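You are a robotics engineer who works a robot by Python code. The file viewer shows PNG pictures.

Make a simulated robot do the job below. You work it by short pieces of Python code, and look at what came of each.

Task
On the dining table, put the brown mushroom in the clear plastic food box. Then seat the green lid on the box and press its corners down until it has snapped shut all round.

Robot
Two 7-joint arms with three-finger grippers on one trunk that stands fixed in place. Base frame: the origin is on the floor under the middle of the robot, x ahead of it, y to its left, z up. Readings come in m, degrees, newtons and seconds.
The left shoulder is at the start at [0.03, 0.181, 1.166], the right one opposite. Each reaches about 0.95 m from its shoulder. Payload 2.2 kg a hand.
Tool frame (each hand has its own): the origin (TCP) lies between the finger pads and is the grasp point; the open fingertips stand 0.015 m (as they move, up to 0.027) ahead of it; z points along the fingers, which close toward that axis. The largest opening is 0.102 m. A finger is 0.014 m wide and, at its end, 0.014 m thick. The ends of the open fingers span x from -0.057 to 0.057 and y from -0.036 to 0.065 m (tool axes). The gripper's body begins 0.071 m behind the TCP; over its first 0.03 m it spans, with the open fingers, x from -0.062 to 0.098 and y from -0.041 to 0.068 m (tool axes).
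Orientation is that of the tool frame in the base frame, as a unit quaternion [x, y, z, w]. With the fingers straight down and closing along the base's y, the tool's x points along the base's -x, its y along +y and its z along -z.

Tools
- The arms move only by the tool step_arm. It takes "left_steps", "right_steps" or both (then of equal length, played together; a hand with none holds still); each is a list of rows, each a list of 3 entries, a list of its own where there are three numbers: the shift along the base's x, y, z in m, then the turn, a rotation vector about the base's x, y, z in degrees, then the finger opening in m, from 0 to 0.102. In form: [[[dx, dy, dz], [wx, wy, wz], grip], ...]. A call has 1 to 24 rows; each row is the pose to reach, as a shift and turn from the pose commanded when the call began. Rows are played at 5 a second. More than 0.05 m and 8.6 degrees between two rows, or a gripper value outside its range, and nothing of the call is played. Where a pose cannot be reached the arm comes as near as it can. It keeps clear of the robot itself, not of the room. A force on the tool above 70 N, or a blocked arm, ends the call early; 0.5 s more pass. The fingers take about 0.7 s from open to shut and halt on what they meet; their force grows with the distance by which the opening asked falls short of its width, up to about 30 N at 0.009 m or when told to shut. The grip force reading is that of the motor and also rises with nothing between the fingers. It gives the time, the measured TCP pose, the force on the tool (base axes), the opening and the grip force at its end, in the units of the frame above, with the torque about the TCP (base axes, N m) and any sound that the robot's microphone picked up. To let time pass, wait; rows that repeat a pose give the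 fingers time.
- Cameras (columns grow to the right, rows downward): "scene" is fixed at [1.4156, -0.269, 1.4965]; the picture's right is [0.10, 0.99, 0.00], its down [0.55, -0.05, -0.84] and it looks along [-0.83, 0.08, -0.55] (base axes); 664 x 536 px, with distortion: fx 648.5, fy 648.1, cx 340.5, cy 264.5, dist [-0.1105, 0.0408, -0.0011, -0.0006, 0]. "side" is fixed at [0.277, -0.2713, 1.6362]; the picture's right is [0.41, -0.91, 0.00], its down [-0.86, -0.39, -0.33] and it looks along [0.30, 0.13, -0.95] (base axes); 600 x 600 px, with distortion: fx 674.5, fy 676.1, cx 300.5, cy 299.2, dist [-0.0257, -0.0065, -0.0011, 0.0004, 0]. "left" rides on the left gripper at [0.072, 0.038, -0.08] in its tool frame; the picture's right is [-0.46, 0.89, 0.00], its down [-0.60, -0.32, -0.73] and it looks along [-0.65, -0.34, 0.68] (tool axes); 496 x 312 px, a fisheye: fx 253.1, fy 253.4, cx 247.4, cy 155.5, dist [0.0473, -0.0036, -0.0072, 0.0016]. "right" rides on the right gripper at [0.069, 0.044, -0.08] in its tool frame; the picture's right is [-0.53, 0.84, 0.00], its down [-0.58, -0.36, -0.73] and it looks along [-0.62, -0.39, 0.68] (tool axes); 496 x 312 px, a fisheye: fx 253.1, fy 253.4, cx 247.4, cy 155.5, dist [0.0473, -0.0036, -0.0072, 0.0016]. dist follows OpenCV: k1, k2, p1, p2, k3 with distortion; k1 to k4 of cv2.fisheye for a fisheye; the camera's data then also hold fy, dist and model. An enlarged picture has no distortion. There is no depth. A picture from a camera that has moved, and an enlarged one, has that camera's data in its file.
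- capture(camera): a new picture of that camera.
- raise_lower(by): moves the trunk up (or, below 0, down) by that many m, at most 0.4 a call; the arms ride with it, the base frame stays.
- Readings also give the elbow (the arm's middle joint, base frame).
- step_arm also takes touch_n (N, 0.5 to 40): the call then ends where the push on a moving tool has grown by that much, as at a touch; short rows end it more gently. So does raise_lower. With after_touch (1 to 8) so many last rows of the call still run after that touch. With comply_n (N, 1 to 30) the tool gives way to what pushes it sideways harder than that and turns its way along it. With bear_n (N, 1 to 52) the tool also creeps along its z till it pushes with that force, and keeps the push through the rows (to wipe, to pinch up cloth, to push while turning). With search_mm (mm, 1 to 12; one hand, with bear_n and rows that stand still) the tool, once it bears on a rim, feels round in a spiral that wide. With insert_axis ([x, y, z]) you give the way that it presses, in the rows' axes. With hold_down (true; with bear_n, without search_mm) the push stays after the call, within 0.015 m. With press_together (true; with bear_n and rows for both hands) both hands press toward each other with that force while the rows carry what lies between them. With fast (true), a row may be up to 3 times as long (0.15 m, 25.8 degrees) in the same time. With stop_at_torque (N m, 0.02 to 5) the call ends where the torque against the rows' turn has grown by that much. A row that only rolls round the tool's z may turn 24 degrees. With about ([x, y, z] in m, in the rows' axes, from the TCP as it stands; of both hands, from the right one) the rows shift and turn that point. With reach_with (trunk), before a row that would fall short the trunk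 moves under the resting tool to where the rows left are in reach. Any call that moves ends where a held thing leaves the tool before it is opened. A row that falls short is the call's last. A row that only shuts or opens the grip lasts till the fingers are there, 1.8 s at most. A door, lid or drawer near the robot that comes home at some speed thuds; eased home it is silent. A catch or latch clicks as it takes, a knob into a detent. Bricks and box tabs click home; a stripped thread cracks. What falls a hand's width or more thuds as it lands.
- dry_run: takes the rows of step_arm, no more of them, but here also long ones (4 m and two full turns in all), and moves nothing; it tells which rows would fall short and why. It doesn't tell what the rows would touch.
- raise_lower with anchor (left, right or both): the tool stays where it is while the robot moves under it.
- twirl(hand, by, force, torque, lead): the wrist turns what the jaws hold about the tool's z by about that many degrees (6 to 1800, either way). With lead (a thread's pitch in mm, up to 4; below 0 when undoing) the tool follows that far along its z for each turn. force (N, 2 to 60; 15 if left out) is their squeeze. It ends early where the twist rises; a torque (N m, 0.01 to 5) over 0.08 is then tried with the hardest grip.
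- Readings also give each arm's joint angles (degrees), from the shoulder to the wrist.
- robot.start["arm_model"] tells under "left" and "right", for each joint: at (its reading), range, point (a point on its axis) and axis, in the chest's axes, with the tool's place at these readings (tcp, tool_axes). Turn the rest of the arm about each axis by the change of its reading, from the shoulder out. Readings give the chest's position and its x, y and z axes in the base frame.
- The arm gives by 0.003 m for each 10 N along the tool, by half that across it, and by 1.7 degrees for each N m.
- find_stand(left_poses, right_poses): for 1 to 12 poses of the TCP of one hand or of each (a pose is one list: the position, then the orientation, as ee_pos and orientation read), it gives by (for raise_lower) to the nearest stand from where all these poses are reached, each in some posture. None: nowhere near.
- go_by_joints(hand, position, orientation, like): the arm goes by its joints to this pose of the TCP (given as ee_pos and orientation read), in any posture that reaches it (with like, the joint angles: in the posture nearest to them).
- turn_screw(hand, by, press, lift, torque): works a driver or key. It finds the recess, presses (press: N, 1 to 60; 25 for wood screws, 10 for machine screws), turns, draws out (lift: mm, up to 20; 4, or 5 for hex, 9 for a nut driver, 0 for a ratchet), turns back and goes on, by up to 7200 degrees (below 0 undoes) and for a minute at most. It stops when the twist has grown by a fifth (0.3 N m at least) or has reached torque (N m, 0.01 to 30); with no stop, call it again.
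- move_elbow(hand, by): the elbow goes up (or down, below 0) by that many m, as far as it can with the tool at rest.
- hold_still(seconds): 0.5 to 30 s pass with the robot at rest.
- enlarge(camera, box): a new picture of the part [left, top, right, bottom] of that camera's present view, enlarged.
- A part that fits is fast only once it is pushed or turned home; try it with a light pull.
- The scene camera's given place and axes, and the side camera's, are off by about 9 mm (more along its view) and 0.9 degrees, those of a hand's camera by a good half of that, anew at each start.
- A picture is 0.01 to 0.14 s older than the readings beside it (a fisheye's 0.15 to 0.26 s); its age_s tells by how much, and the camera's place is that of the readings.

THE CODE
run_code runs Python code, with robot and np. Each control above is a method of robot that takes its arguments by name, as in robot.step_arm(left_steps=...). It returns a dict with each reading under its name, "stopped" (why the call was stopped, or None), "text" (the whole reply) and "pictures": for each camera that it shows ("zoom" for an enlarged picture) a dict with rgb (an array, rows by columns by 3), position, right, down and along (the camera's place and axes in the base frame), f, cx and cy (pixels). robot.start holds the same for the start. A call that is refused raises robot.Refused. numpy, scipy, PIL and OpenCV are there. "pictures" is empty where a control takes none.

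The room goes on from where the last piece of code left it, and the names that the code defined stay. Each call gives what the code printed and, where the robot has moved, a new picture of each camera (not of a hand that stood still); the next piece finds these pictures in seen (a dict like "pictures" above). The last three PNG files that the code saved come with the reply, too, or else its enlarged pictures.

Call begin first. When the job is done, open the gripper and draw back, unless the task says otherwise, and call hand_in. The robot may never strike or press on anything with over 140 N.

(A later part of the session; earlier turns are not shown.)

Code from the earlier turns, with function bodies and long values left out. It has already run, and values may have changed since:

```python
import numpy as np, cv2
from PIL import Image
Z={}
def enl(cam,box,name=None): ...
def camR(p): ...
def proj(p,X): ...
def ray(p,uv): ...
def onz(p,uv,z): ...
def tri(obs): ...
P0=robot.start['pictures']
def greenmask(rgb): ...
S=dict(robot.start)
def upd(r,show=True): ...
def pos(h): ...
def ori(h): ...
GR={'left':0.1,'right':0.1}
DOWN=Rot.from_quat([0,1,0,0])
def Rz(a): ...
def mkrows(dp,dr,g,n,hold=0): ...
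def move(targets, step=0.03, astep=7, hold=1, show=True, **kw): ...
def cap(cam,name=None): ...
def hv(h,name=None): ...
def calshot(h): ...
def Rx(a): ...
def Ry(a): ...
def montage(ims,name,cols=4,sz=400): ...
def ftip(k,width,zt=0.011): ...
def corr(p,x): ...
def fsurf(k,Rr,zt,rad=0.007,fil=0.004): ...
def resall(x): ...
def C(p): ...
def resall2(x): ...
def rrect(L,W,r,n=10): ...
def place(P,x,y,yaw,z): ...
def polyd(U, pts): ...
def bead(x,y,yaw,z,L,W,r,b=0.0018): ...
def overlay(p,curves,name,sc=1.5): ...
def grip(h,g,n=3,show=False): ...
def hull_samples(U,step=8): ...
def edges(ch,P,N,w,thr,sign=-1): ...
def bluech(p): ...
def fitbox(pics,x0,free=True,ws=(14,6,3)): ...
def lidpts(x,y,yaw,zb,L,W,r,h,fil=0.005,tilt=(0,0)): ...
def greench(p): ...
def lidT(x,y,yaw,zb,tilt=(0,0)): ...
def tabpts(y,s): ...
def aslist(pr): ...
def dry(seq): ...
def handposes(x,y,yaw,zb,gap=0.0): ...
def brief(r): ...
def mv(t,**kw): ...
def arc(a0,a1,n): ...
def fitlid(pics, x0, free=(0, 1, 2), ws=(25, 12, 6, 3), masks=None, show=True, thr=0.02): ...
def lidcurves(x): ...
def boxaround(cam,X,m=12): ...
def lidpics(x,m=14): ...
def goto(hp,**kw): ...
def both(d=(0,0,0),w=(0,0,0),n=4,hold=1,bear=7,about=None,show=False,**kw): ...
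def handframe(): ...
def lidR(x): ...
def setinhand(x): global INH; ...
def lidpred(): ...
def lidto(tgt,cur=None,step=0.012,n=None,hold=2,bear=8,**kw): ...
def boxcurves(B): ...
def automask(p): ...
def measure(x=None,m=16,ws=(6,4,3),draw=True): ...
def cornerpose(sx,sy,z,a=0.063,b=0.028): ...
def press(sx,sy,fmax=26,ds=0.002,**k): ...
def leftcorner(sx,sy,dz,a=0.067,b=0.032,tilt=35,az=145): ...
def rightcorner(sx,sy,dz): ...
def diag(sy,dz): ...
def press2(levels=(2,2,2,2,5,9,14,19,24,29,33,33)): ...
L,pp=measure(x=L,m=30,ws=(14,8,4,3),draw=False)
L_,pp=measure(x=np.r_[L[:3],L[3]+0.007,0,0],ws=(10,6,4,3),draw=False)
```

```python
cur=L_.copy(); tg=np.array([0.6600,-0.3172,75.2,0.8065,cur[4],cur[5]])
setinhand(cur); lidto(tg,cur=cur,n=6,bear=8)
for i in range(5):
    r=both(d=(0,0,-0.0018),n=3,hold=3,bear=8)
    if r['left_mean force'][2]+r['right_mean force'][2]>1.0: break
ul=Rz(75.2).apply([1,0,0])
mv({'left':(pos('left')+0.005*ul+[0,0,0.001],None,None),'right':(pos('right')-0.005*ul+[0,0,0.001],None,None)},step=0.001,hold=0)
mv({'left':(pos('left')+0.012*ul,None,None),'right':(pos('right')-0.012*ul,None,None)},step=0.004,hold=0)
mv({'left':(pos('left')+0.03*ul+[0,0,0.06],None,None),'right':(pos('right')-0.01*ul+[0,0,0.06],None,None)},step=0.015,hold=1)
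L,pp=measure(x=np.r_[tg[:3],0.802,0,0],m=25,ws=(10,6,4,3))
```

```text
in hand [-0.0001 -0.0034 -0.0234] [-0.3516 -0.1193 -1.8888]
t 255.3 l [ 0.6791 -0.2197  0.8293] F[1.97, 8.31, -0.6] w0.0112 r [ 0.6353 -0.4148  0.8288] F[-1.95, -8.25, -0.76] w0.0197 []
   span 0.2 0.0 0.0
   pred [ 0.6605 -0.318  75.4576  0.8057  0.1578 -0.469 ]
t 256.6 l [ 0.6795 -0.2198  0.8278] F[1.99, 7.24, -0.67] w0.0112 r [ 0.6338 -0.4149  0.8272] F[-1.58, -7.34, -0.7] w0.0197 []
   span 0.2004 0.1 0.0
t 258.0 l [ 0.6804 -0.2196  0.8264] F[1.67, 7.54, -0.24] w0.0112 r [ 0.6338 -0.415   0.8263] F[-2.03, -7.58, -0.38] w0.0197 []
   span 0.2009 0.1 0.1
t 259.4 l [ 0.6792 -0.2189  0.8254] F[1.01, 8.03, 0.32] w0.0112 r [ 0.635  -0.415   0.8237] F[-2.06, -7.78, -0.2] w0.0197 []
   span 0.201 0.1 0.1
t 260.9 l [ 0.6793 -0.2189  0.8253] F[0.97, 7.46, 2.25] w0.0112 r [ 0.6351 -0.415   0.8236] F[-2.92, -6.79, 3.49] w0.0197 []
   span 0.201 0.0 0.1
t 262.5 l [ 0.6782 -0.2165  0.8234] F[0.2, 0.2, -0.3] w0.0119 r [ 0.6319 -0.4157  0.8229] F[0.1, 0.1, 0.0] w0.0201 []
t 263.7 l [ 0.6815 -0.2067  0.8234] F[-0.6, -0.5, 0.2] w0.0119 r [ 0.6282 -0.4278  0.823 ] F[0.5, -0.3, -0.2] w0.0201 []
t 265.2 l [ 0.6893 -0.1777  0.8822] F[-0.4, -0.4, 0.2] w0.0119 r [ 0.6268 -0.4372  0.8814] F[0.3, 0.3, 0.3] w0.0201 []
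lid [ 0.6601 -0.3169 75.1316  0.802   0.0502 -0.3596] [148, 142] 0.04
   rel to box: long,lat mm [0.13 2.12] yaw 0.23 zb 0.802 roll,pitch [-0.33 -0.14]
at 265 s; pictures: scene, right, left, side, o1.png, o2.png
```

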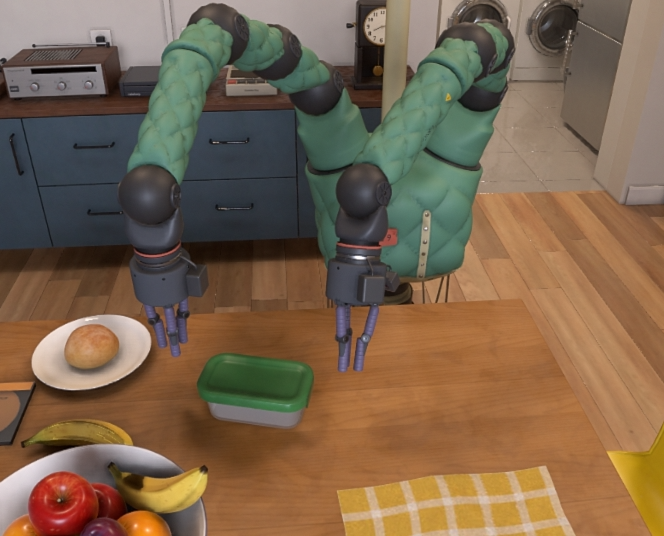

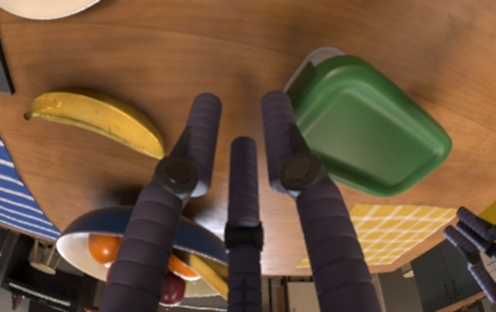

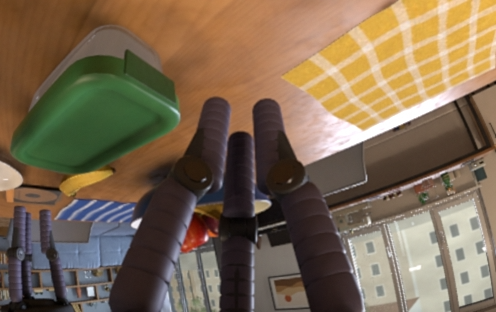

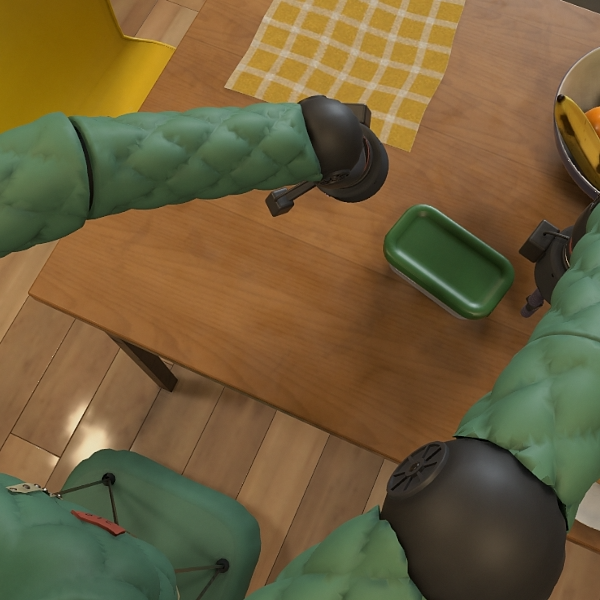

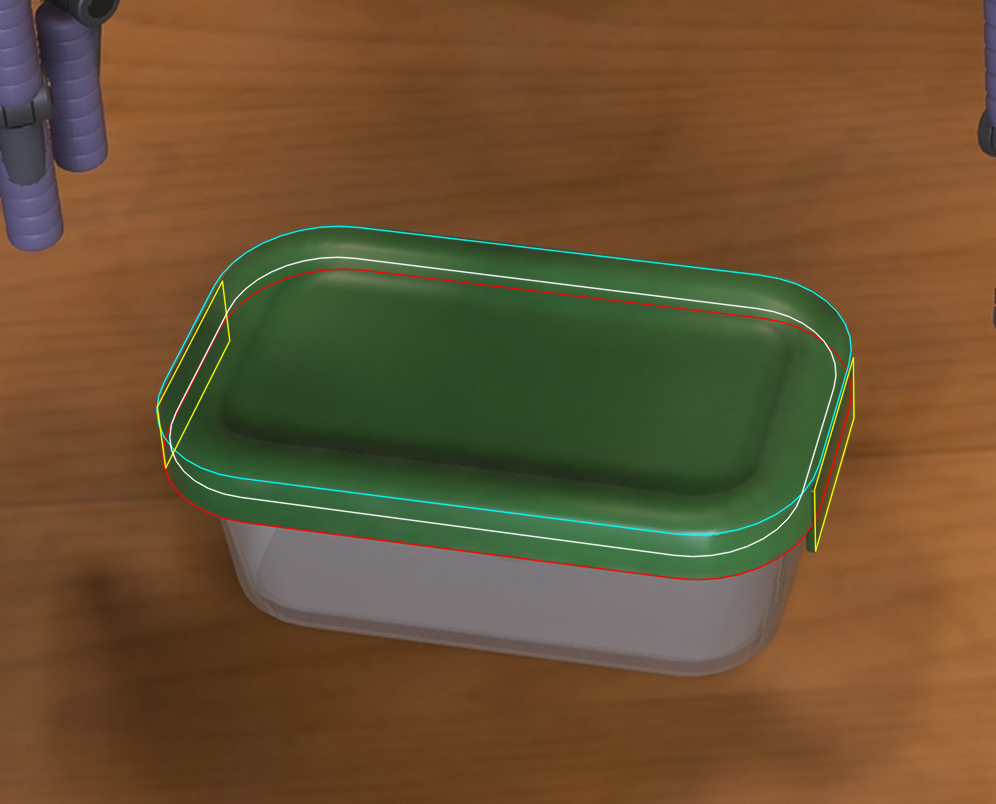

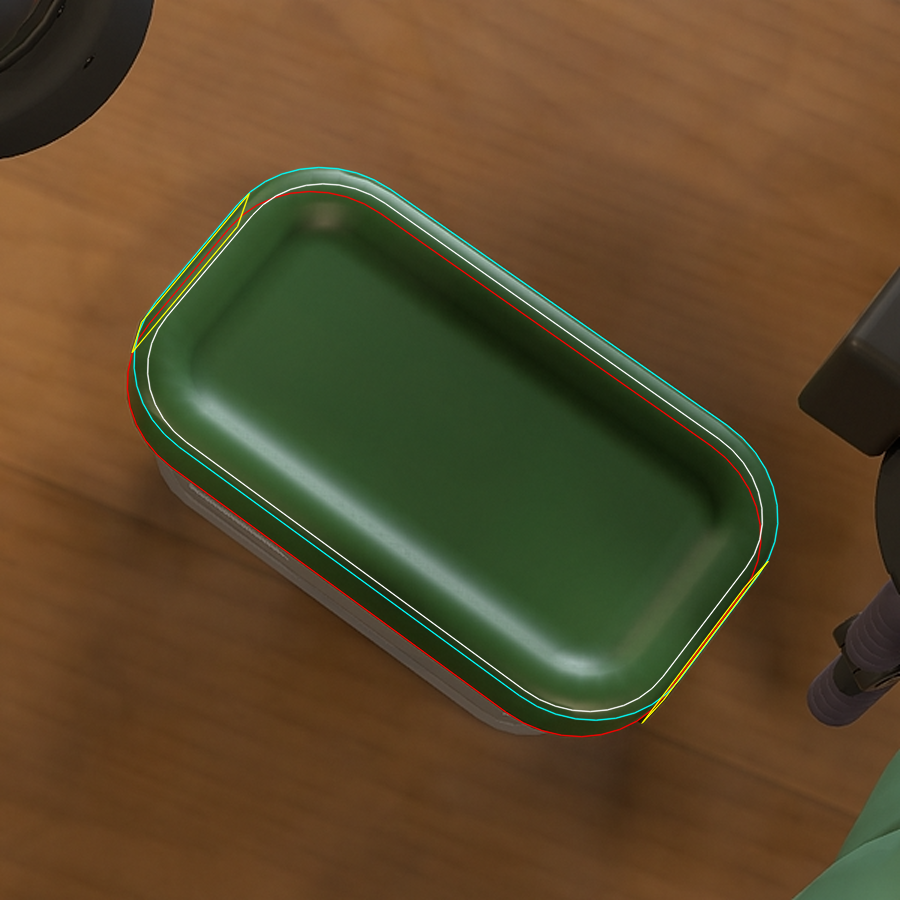

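```python
def diag(sy,dz): return {'left':leftcorner(1,sy,dz,a=0.069,b=0.034),'right':cornerpose(-1,-sy,0.8425+dz,a=0.065,b=0.030)}
GR['left']=GR['right']=0.0
for sy in (1,-1):
    goto(diag(sy,0.04),hold=1,step=0.015)
    goto(diag(sy,0.005),hold=2,step=0.006,touch_n=3)
    press2(levels=(2,2,2,2,6,12,18,24,30,36,40,40))
    if sy==1: Image.fromarray(Z['press']['rgb']).save('press_a.png')
```

```text
t 268.0 l [ 0.6425 -0.2391  0.886 ] F[0.3, 0.0, 0.6] w0.0002 r [ 0.6724 -0.387   0.884 ] F[0.4, 0.4, 0.8] w0.0001 []
t 270.2 l [ 0.6441 -0.2405  0.8516] F[0.16, -0.09, 0.19] w0.0002 r [ 0.6727 -0.3869  0.8483] F[-0.03, -0.1, -0.04] w0.0001 []
   [ 0.6435 -0.2402  0.8496] [ 0.22 -0.3  -0.05] [ 0.6713 -0.3871  0.8444] [0.01 0.2  0.2 ] []
   [ 0.6435 -0.2396  0.8447] [ 0.34 -0.62  1.19] [ 0.6733 -0.3872  0.8425] [-0.57  0.1   2.21] []
   [ 0.6433 -0.2396  0.8445] [0.16 0.02 2.16] [ 0.6733 -0.3871  0.8425] [-0.3   0.01  2.48] []
   [ 0.6433 -0.2395  0.8446] [ 0.59 -0.18  2.68] [ 0.6736 -0.387   0.8426] [0.72 0.02 1.08] ['stopped in row 4 (right hand): the held thing left the tool; the commanded pose is now the measured one']
   [ 0.6434 -0.2395  0.8444] [-0.49  1.33  2.76] [ 0.6735 -0.3869  0.8424] [-1.13 -0.5   4.86] []
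   [ 0.6434 -0.2395  0.8442] [-0.11  0.58  6.34] [ 0.6735 -0.387   0.8423] [-0.75  0.65  9.66] []
   [ 0.6456 -0.2401  0.8467] [-3.08  0.89 12.62] [ 0.6737 -0.3872  0.8422] [-2.48  2.8  14.55] []
   [ 0.6457 -0.2402  0.8466] [-3.01  0.2  16.68] [ 0.6738 -0.3873  0.8422] [-2.6   2.   18.59] []
   [ 0.6458 -0.2402  0.8465] [-2.22  0.86 19.88] [ 0.6738 -0.3872  0.8421] [-1.41  0.46 22.61] []
   [ 0.6459 -0.2401  0.8463] [-1.69  0.55 24.47] [ 0.6738 -0.3873  0.842 ] [-0.86  0.28 28.09] []
   [ 0.646  -0.2401  0.8462] [-2.75  0.46 28.51] [ 0.673  -0.387   0.8427] [-1.6   0.84 32.18] []
   [ 0.6461 -0.2401  0.8462] [-1.44 -0.02 31.18] [ 0.6731 -0.3871  0.8426] [-2.37  1.37 38.22] []
t 283.9 l [ 0.6461 -0.2401  0.8462] F[-1.35, 0.02, 31.13] w0.0002 r [ 0.6731 -0.3871  0.8426] F[-2.14, 1.29, 37.79] w0.0001 []
t 286.4 l [ 0.6423 -0.2402  0.8461] F[0.6, -0.1, 0.4] w0.0002 r [ 0.672  -0.3844  0.8434] F[-0.3, 0.0, -0.4] w0.0001 ['stopped in row 10 (right hand): the held thing left the tool; the commanded pose is now the measured one']
t 287.9 l [ 0.6422 -0.2401  0.8848] F[0.4, 0.6, 1.0] w0.0002 r [ 0.6707 -0.3841  0.8851] F[0.2, 0.4, 0.1] w0.0001 []
t 290.9 l [ 0.7092 -0.2572  0.8849] F[-0.1, 0.1, -0.5] w0.0002 r [ 0.6143 -0.3739  0.8819] F[-0.7, 0.0, 0.4] w0.0001 []
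t 292.8 l [ 0.7075 -0.2581  0.8522] F[0.41, -0.56, -0.43] w0.0002 r [ 0.615  -0.3729  0.8477] F[-0.03, -0.66, -0.48] w0.0001 []
   [ 0.7073 -0.2576  0.8493] [-0.37 -0.29  0.  ] [ 0.6148 -0.3715  0.8443] [-0.01 -0.1  -0.12] []
   [ 0.7091 -0.2564  0.8451] [-0.2  -0.29  0.37] [ 0.6143 -0.3722  0.8436] [0.24 0.73 1.28] []
   [ 0.7093 -0.2567  0.8446] [-1.89 -0.46  4.08] [ 0.6139 -0.3728  0.8416] [1.13 0.16 2.43] []
   [ 0.7095 -0.2568  0.8447] [-2.08 -0.4   3.34] [ 0.6139 -0.3727  0.8416] [0.69 0.34 2.88] []
   [ 0.7093 -0.2568  0.8447] [ 0.16 -0.64  3.25] [ 0.614  -0.3729  0.8414] [-1.66  1.79  6.5 ] []
   [ 0.7092 -0.2569  0.8458] [-1.73  0.6   8.39] [ 0.6139 -0.3729  0.8414] [0.92 0.42 8.46] []
   [ 0.7091 -0.2569  0.8457] [-0.37  0.3  11.26] [ 0.6139 -0.3729  0.8413] [-1.15 -0.37 14.87] []
   [ 0.7089 -0.2567  0.8456] [ 0.23 -0.98 13.98] [ 0.6141 -0.3731  0.8411] [-3.09  1.58 22.35] []
   [ 0.7091 -0.2567  0.8454] [-2.78 -0.26 18.97] [ 0.6144 -0.3731  0.8411] [-4.15  0.49 26.91] []
   [ 0.7095 -0.2566  0.8453] [-4.75 -0.26 23.3 ] [ 0.6149 -0.3724  0.8421] [-2.98  0.12 30.55] []
   [ 0.7093 -0.2586  0.8447] [-4.19 -0.9  27.4 ] [ 0.6149 -0.3722  0.842 ] [-1.9   1.24 35.45] []
   [ 0.7096 -0.2588  0.8447] [-4.34  1.02 30.01] [ 0.6151 -0.3722  0.8419] [-2.4   0.84 39.6 ] []
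t 307.2 l [ 0.7097 -0.2589  0.8447] F[-4.07, 1.11, 30.24] w0.0002 r [ 0.6152 -0.3722  0.8419] F[-2.35, 1.06, 40.11] w0.0001 []
t 309.7 l [ 0.7039 -0.2577  0.8485] F[-0.7, 0.6, 0.5] w0.0002 r [ 0.6115 -0.3695  0.8439] F[0.1, 0.0, 0.3] w0.0001 ['stopped in row 10 (right hand): the held thing left the tool; the commanded pose is now the measured one']
t 311.2 l [ 0.7056 -0.2593  0.8838] F[0.4, 0.1, 1.3] w0.0002 r [ 0.6114 -0.3709  0.8857] F[0.6, 0.1, 1.0] w0.0001 []
at 311 s; pictures: scene, right, left, side, press_a.png, press.png
```

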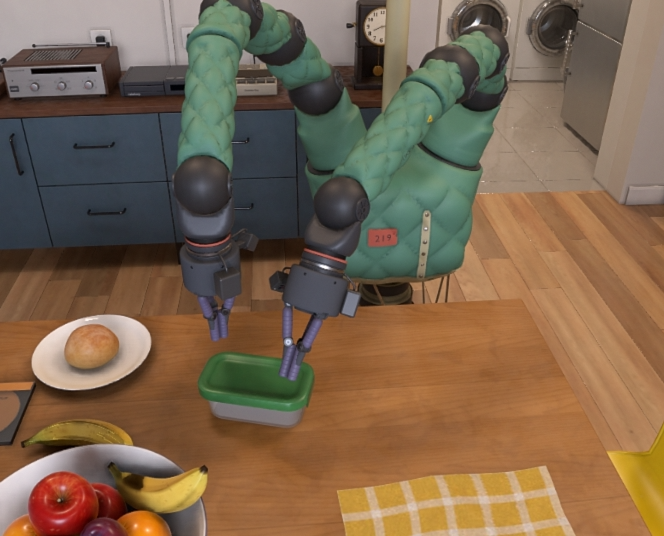

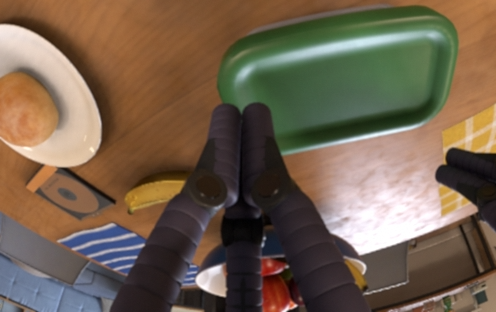

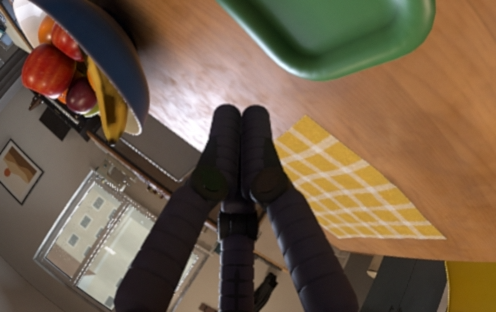

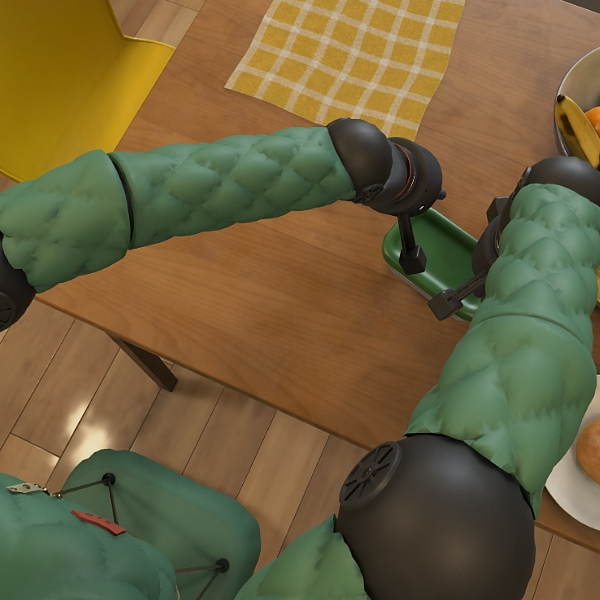

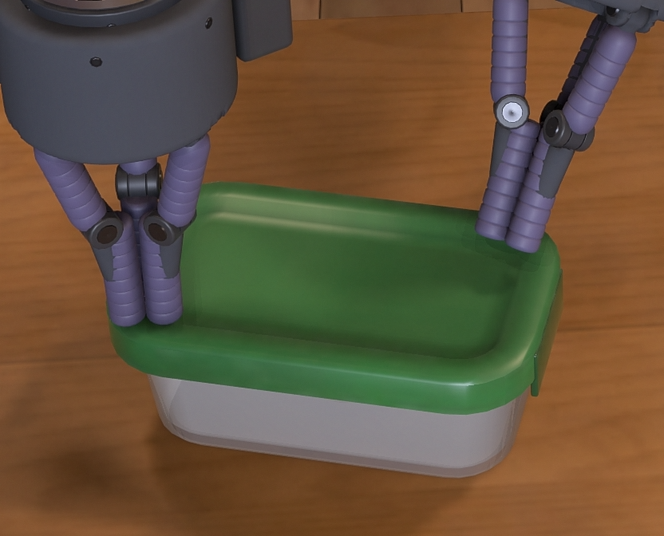

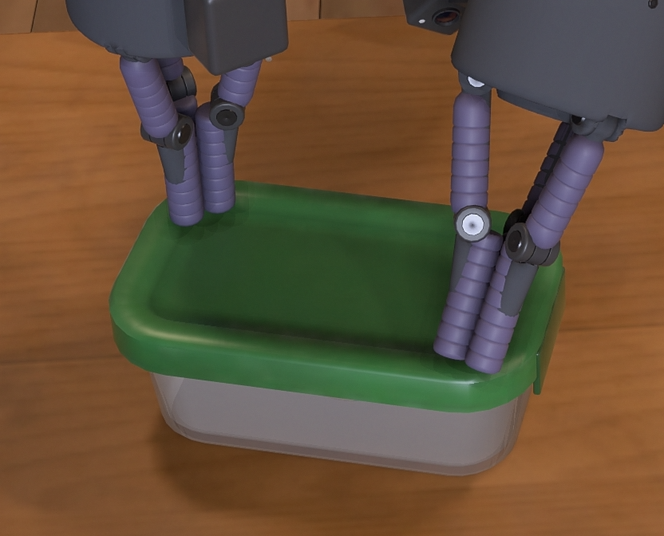

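```python
hp=handposes(L[0],L[1],L[2],0.87,0.05)
mv({'right':([0.50,-0.42,0.95],DOWN,0.0),'left':(hp['left'][0],hp['left'][1],0.014)},hold=1,step=0.02)
mv({'right':([0.40,-0.42,1.02],DOWN,0.1)},hold=1,step=0.025)
hp=handposes(L[0],L[1],L[2],0.78,0.04)
mv({'left':(hp['left'][0],hp['left'][1],0.014)},hold=2,step=0.008,touch_n=3)
p=enl('left',[0,20,220,200],'hl')
L,pp=measure(x=L,m=25,ws=(10,6,4,3),draw=False)
p=enl('scene',[185,335,325,445],'pB')
```

```text
t 314.3 l [ 0.6893 -0.1696  0.8927] F[-0.4, 0.5, 0.1] w0.0117 r [ 0.5011 -0.4195  0.9492] F[-0.4, 0.0, 0.3] w0.0001 []
t 315.8 l [ 0.6894 -0.1699  0.8923] F[0.1, -0.2, 0.9] w0.0117 r [ 0.3975 -0.42    1.0197] F[0.5, -0.9, -0.6] w0.0986 []
t 320.0 l [ 0.6896 -0.1806  0.8022] F[0.12, -0.4, 0.13] w0.0117 r [ 0.3975 -0.4199  1.0198] F[0.29, -0.22, 0.11] w0.0986 []
lid [ 0.6576 -0.316  74.5793  0.8021  0.0683 -0.2509] [126, 146] 0.24
   rel to box: long,lat mm [0.39 4.74] yaw -0.33 zb 0.8021 roll,pitch [-0.22 -0.13]
at 320 s; pictures: scene, right, left, side, hl.png, pB.png
```

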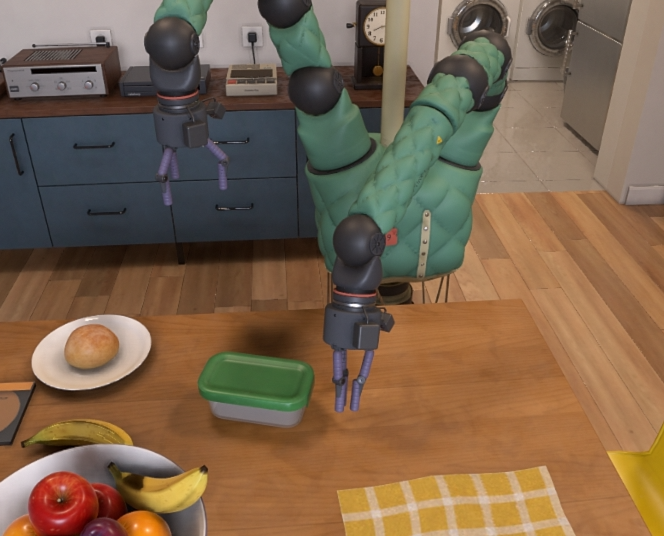

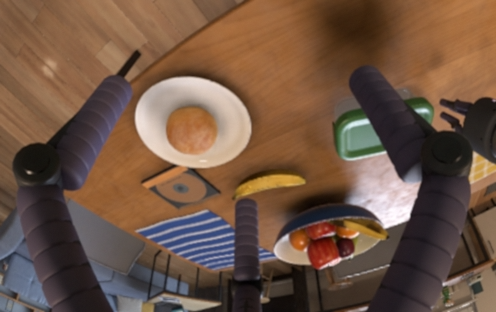

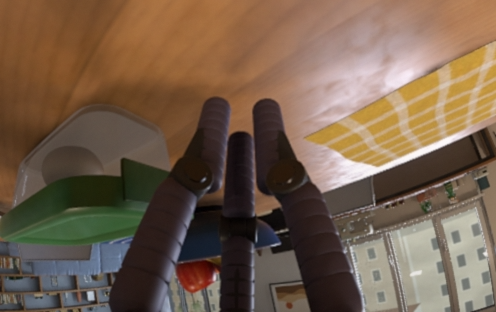

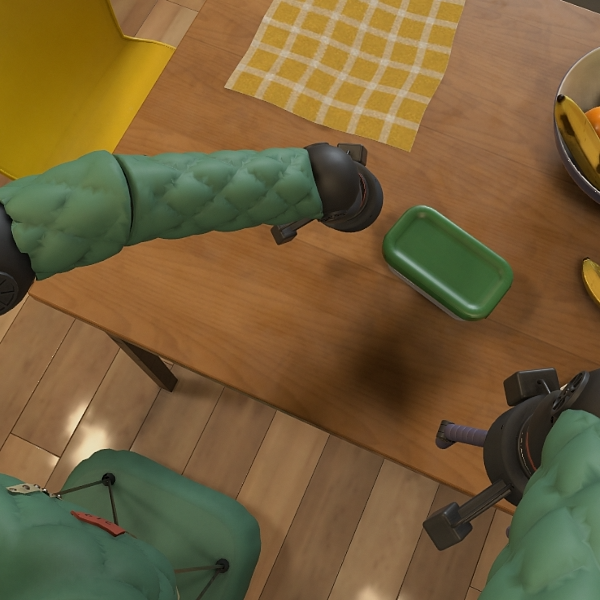

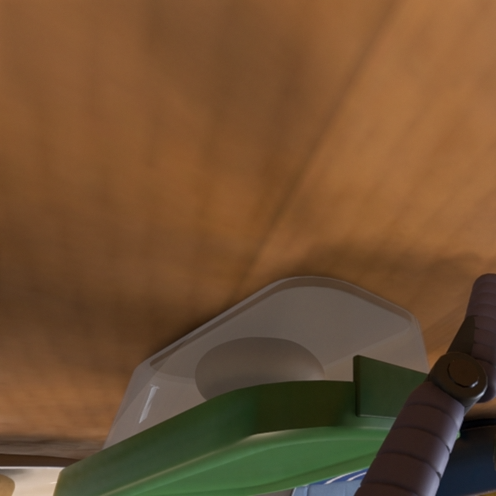

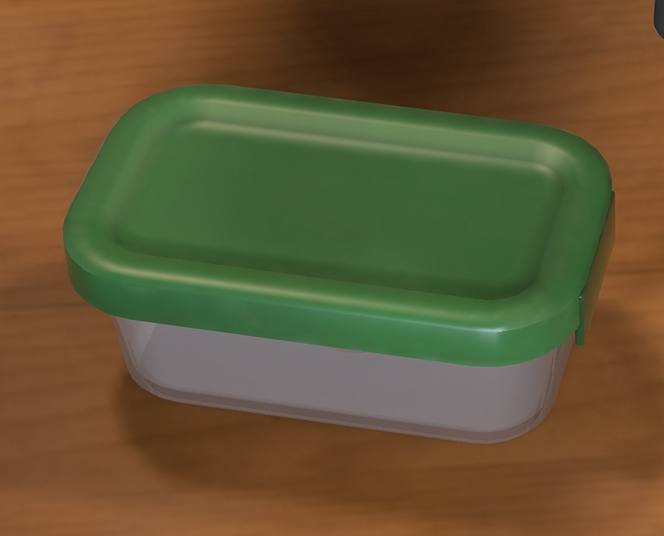

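```python
mv({'left':(pos('left')+[0,0.02,0.10],None,None)},hold=0,step=0.02)
mv({'left':([0.48,0.12,1.03],DOWN,0.1)},hold=2,step=0.025)
brief(upd(robot.hold_still(seconds=1),False))
L,pp=measure(x=L,m=25,ws=(6,4,3),draw=False)
a=cap('scene'); montage([P0['scene']['rgb'],a['rgb']],'m1',cols=2,sz=664)
```

```text
t 321.7 l [ 0.6896 -0.1626  0.9021] F[-0.2, -0.1, 0.7] w0.0117 r [ 0.3974 -0.4199  1.0198] F[-0.5, 0.5, -0.5] w0.0986 []
t 325.8 l [0.4804 0.1225 1.0318] F[-0.27, 0.34, -0.1] w0.0978 r [ 0.3975 -0.4196  1.0199] F[0.12, -0.04, 0.06] w0.0986 []
t 326.8 l [0.4803 0.1231 1.0316] F[-0.11, 0.18, -0.41] w0.0978 r [ 0.3974 -0.4197  1.0199] F[0.1, -0.02, -0.14] w0.0986 []
lid [ 0.6576 -0.3159 74.641   0.8021  0.1268 -0.1971] [148, 150] 0.24
   rel to box: long,lat mm [0.44 4.79] yaw -0.26 zb 0.8021 roll,pitch [-0.16 -0.17]
at 327 s; pictures: scene, left, side, m1.png
```

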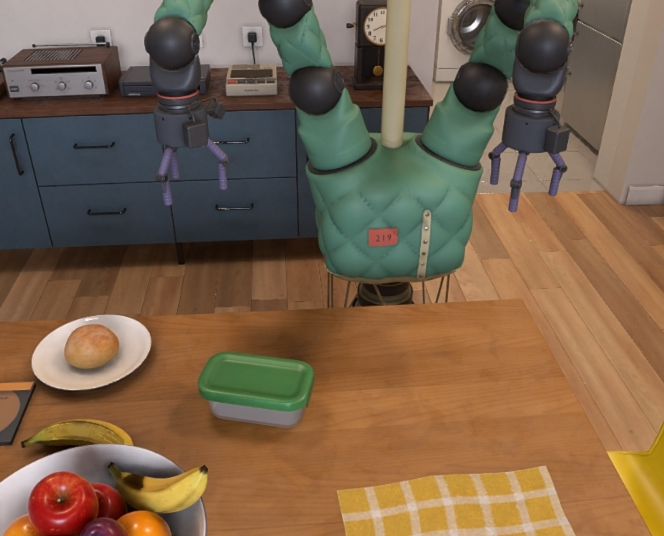

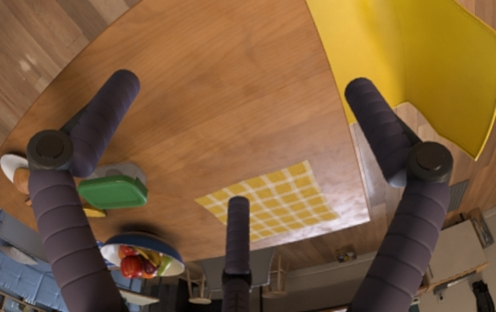

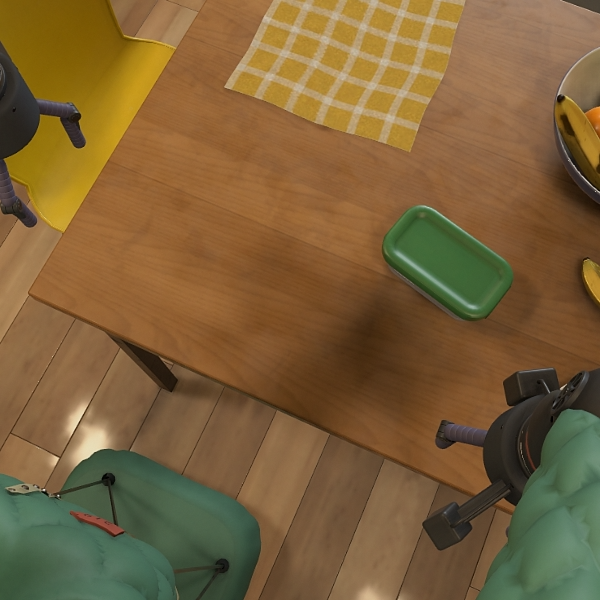

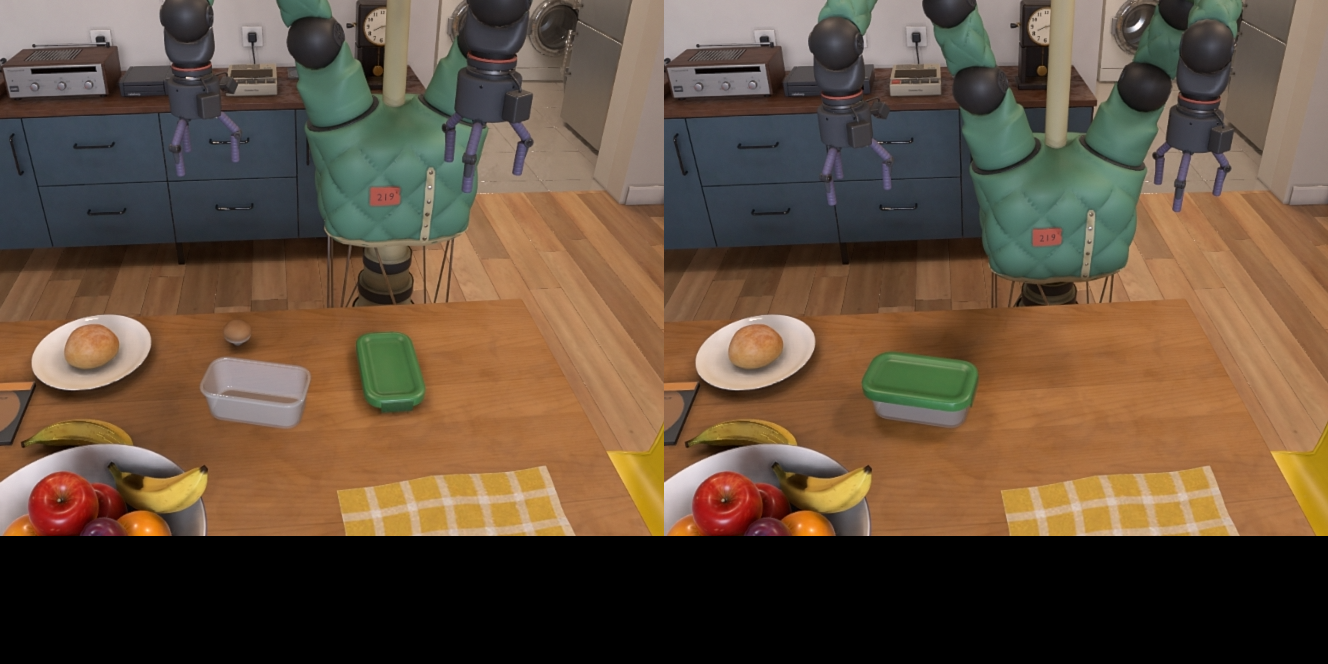

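Request:
hand_in()

```text
Handed in.
```

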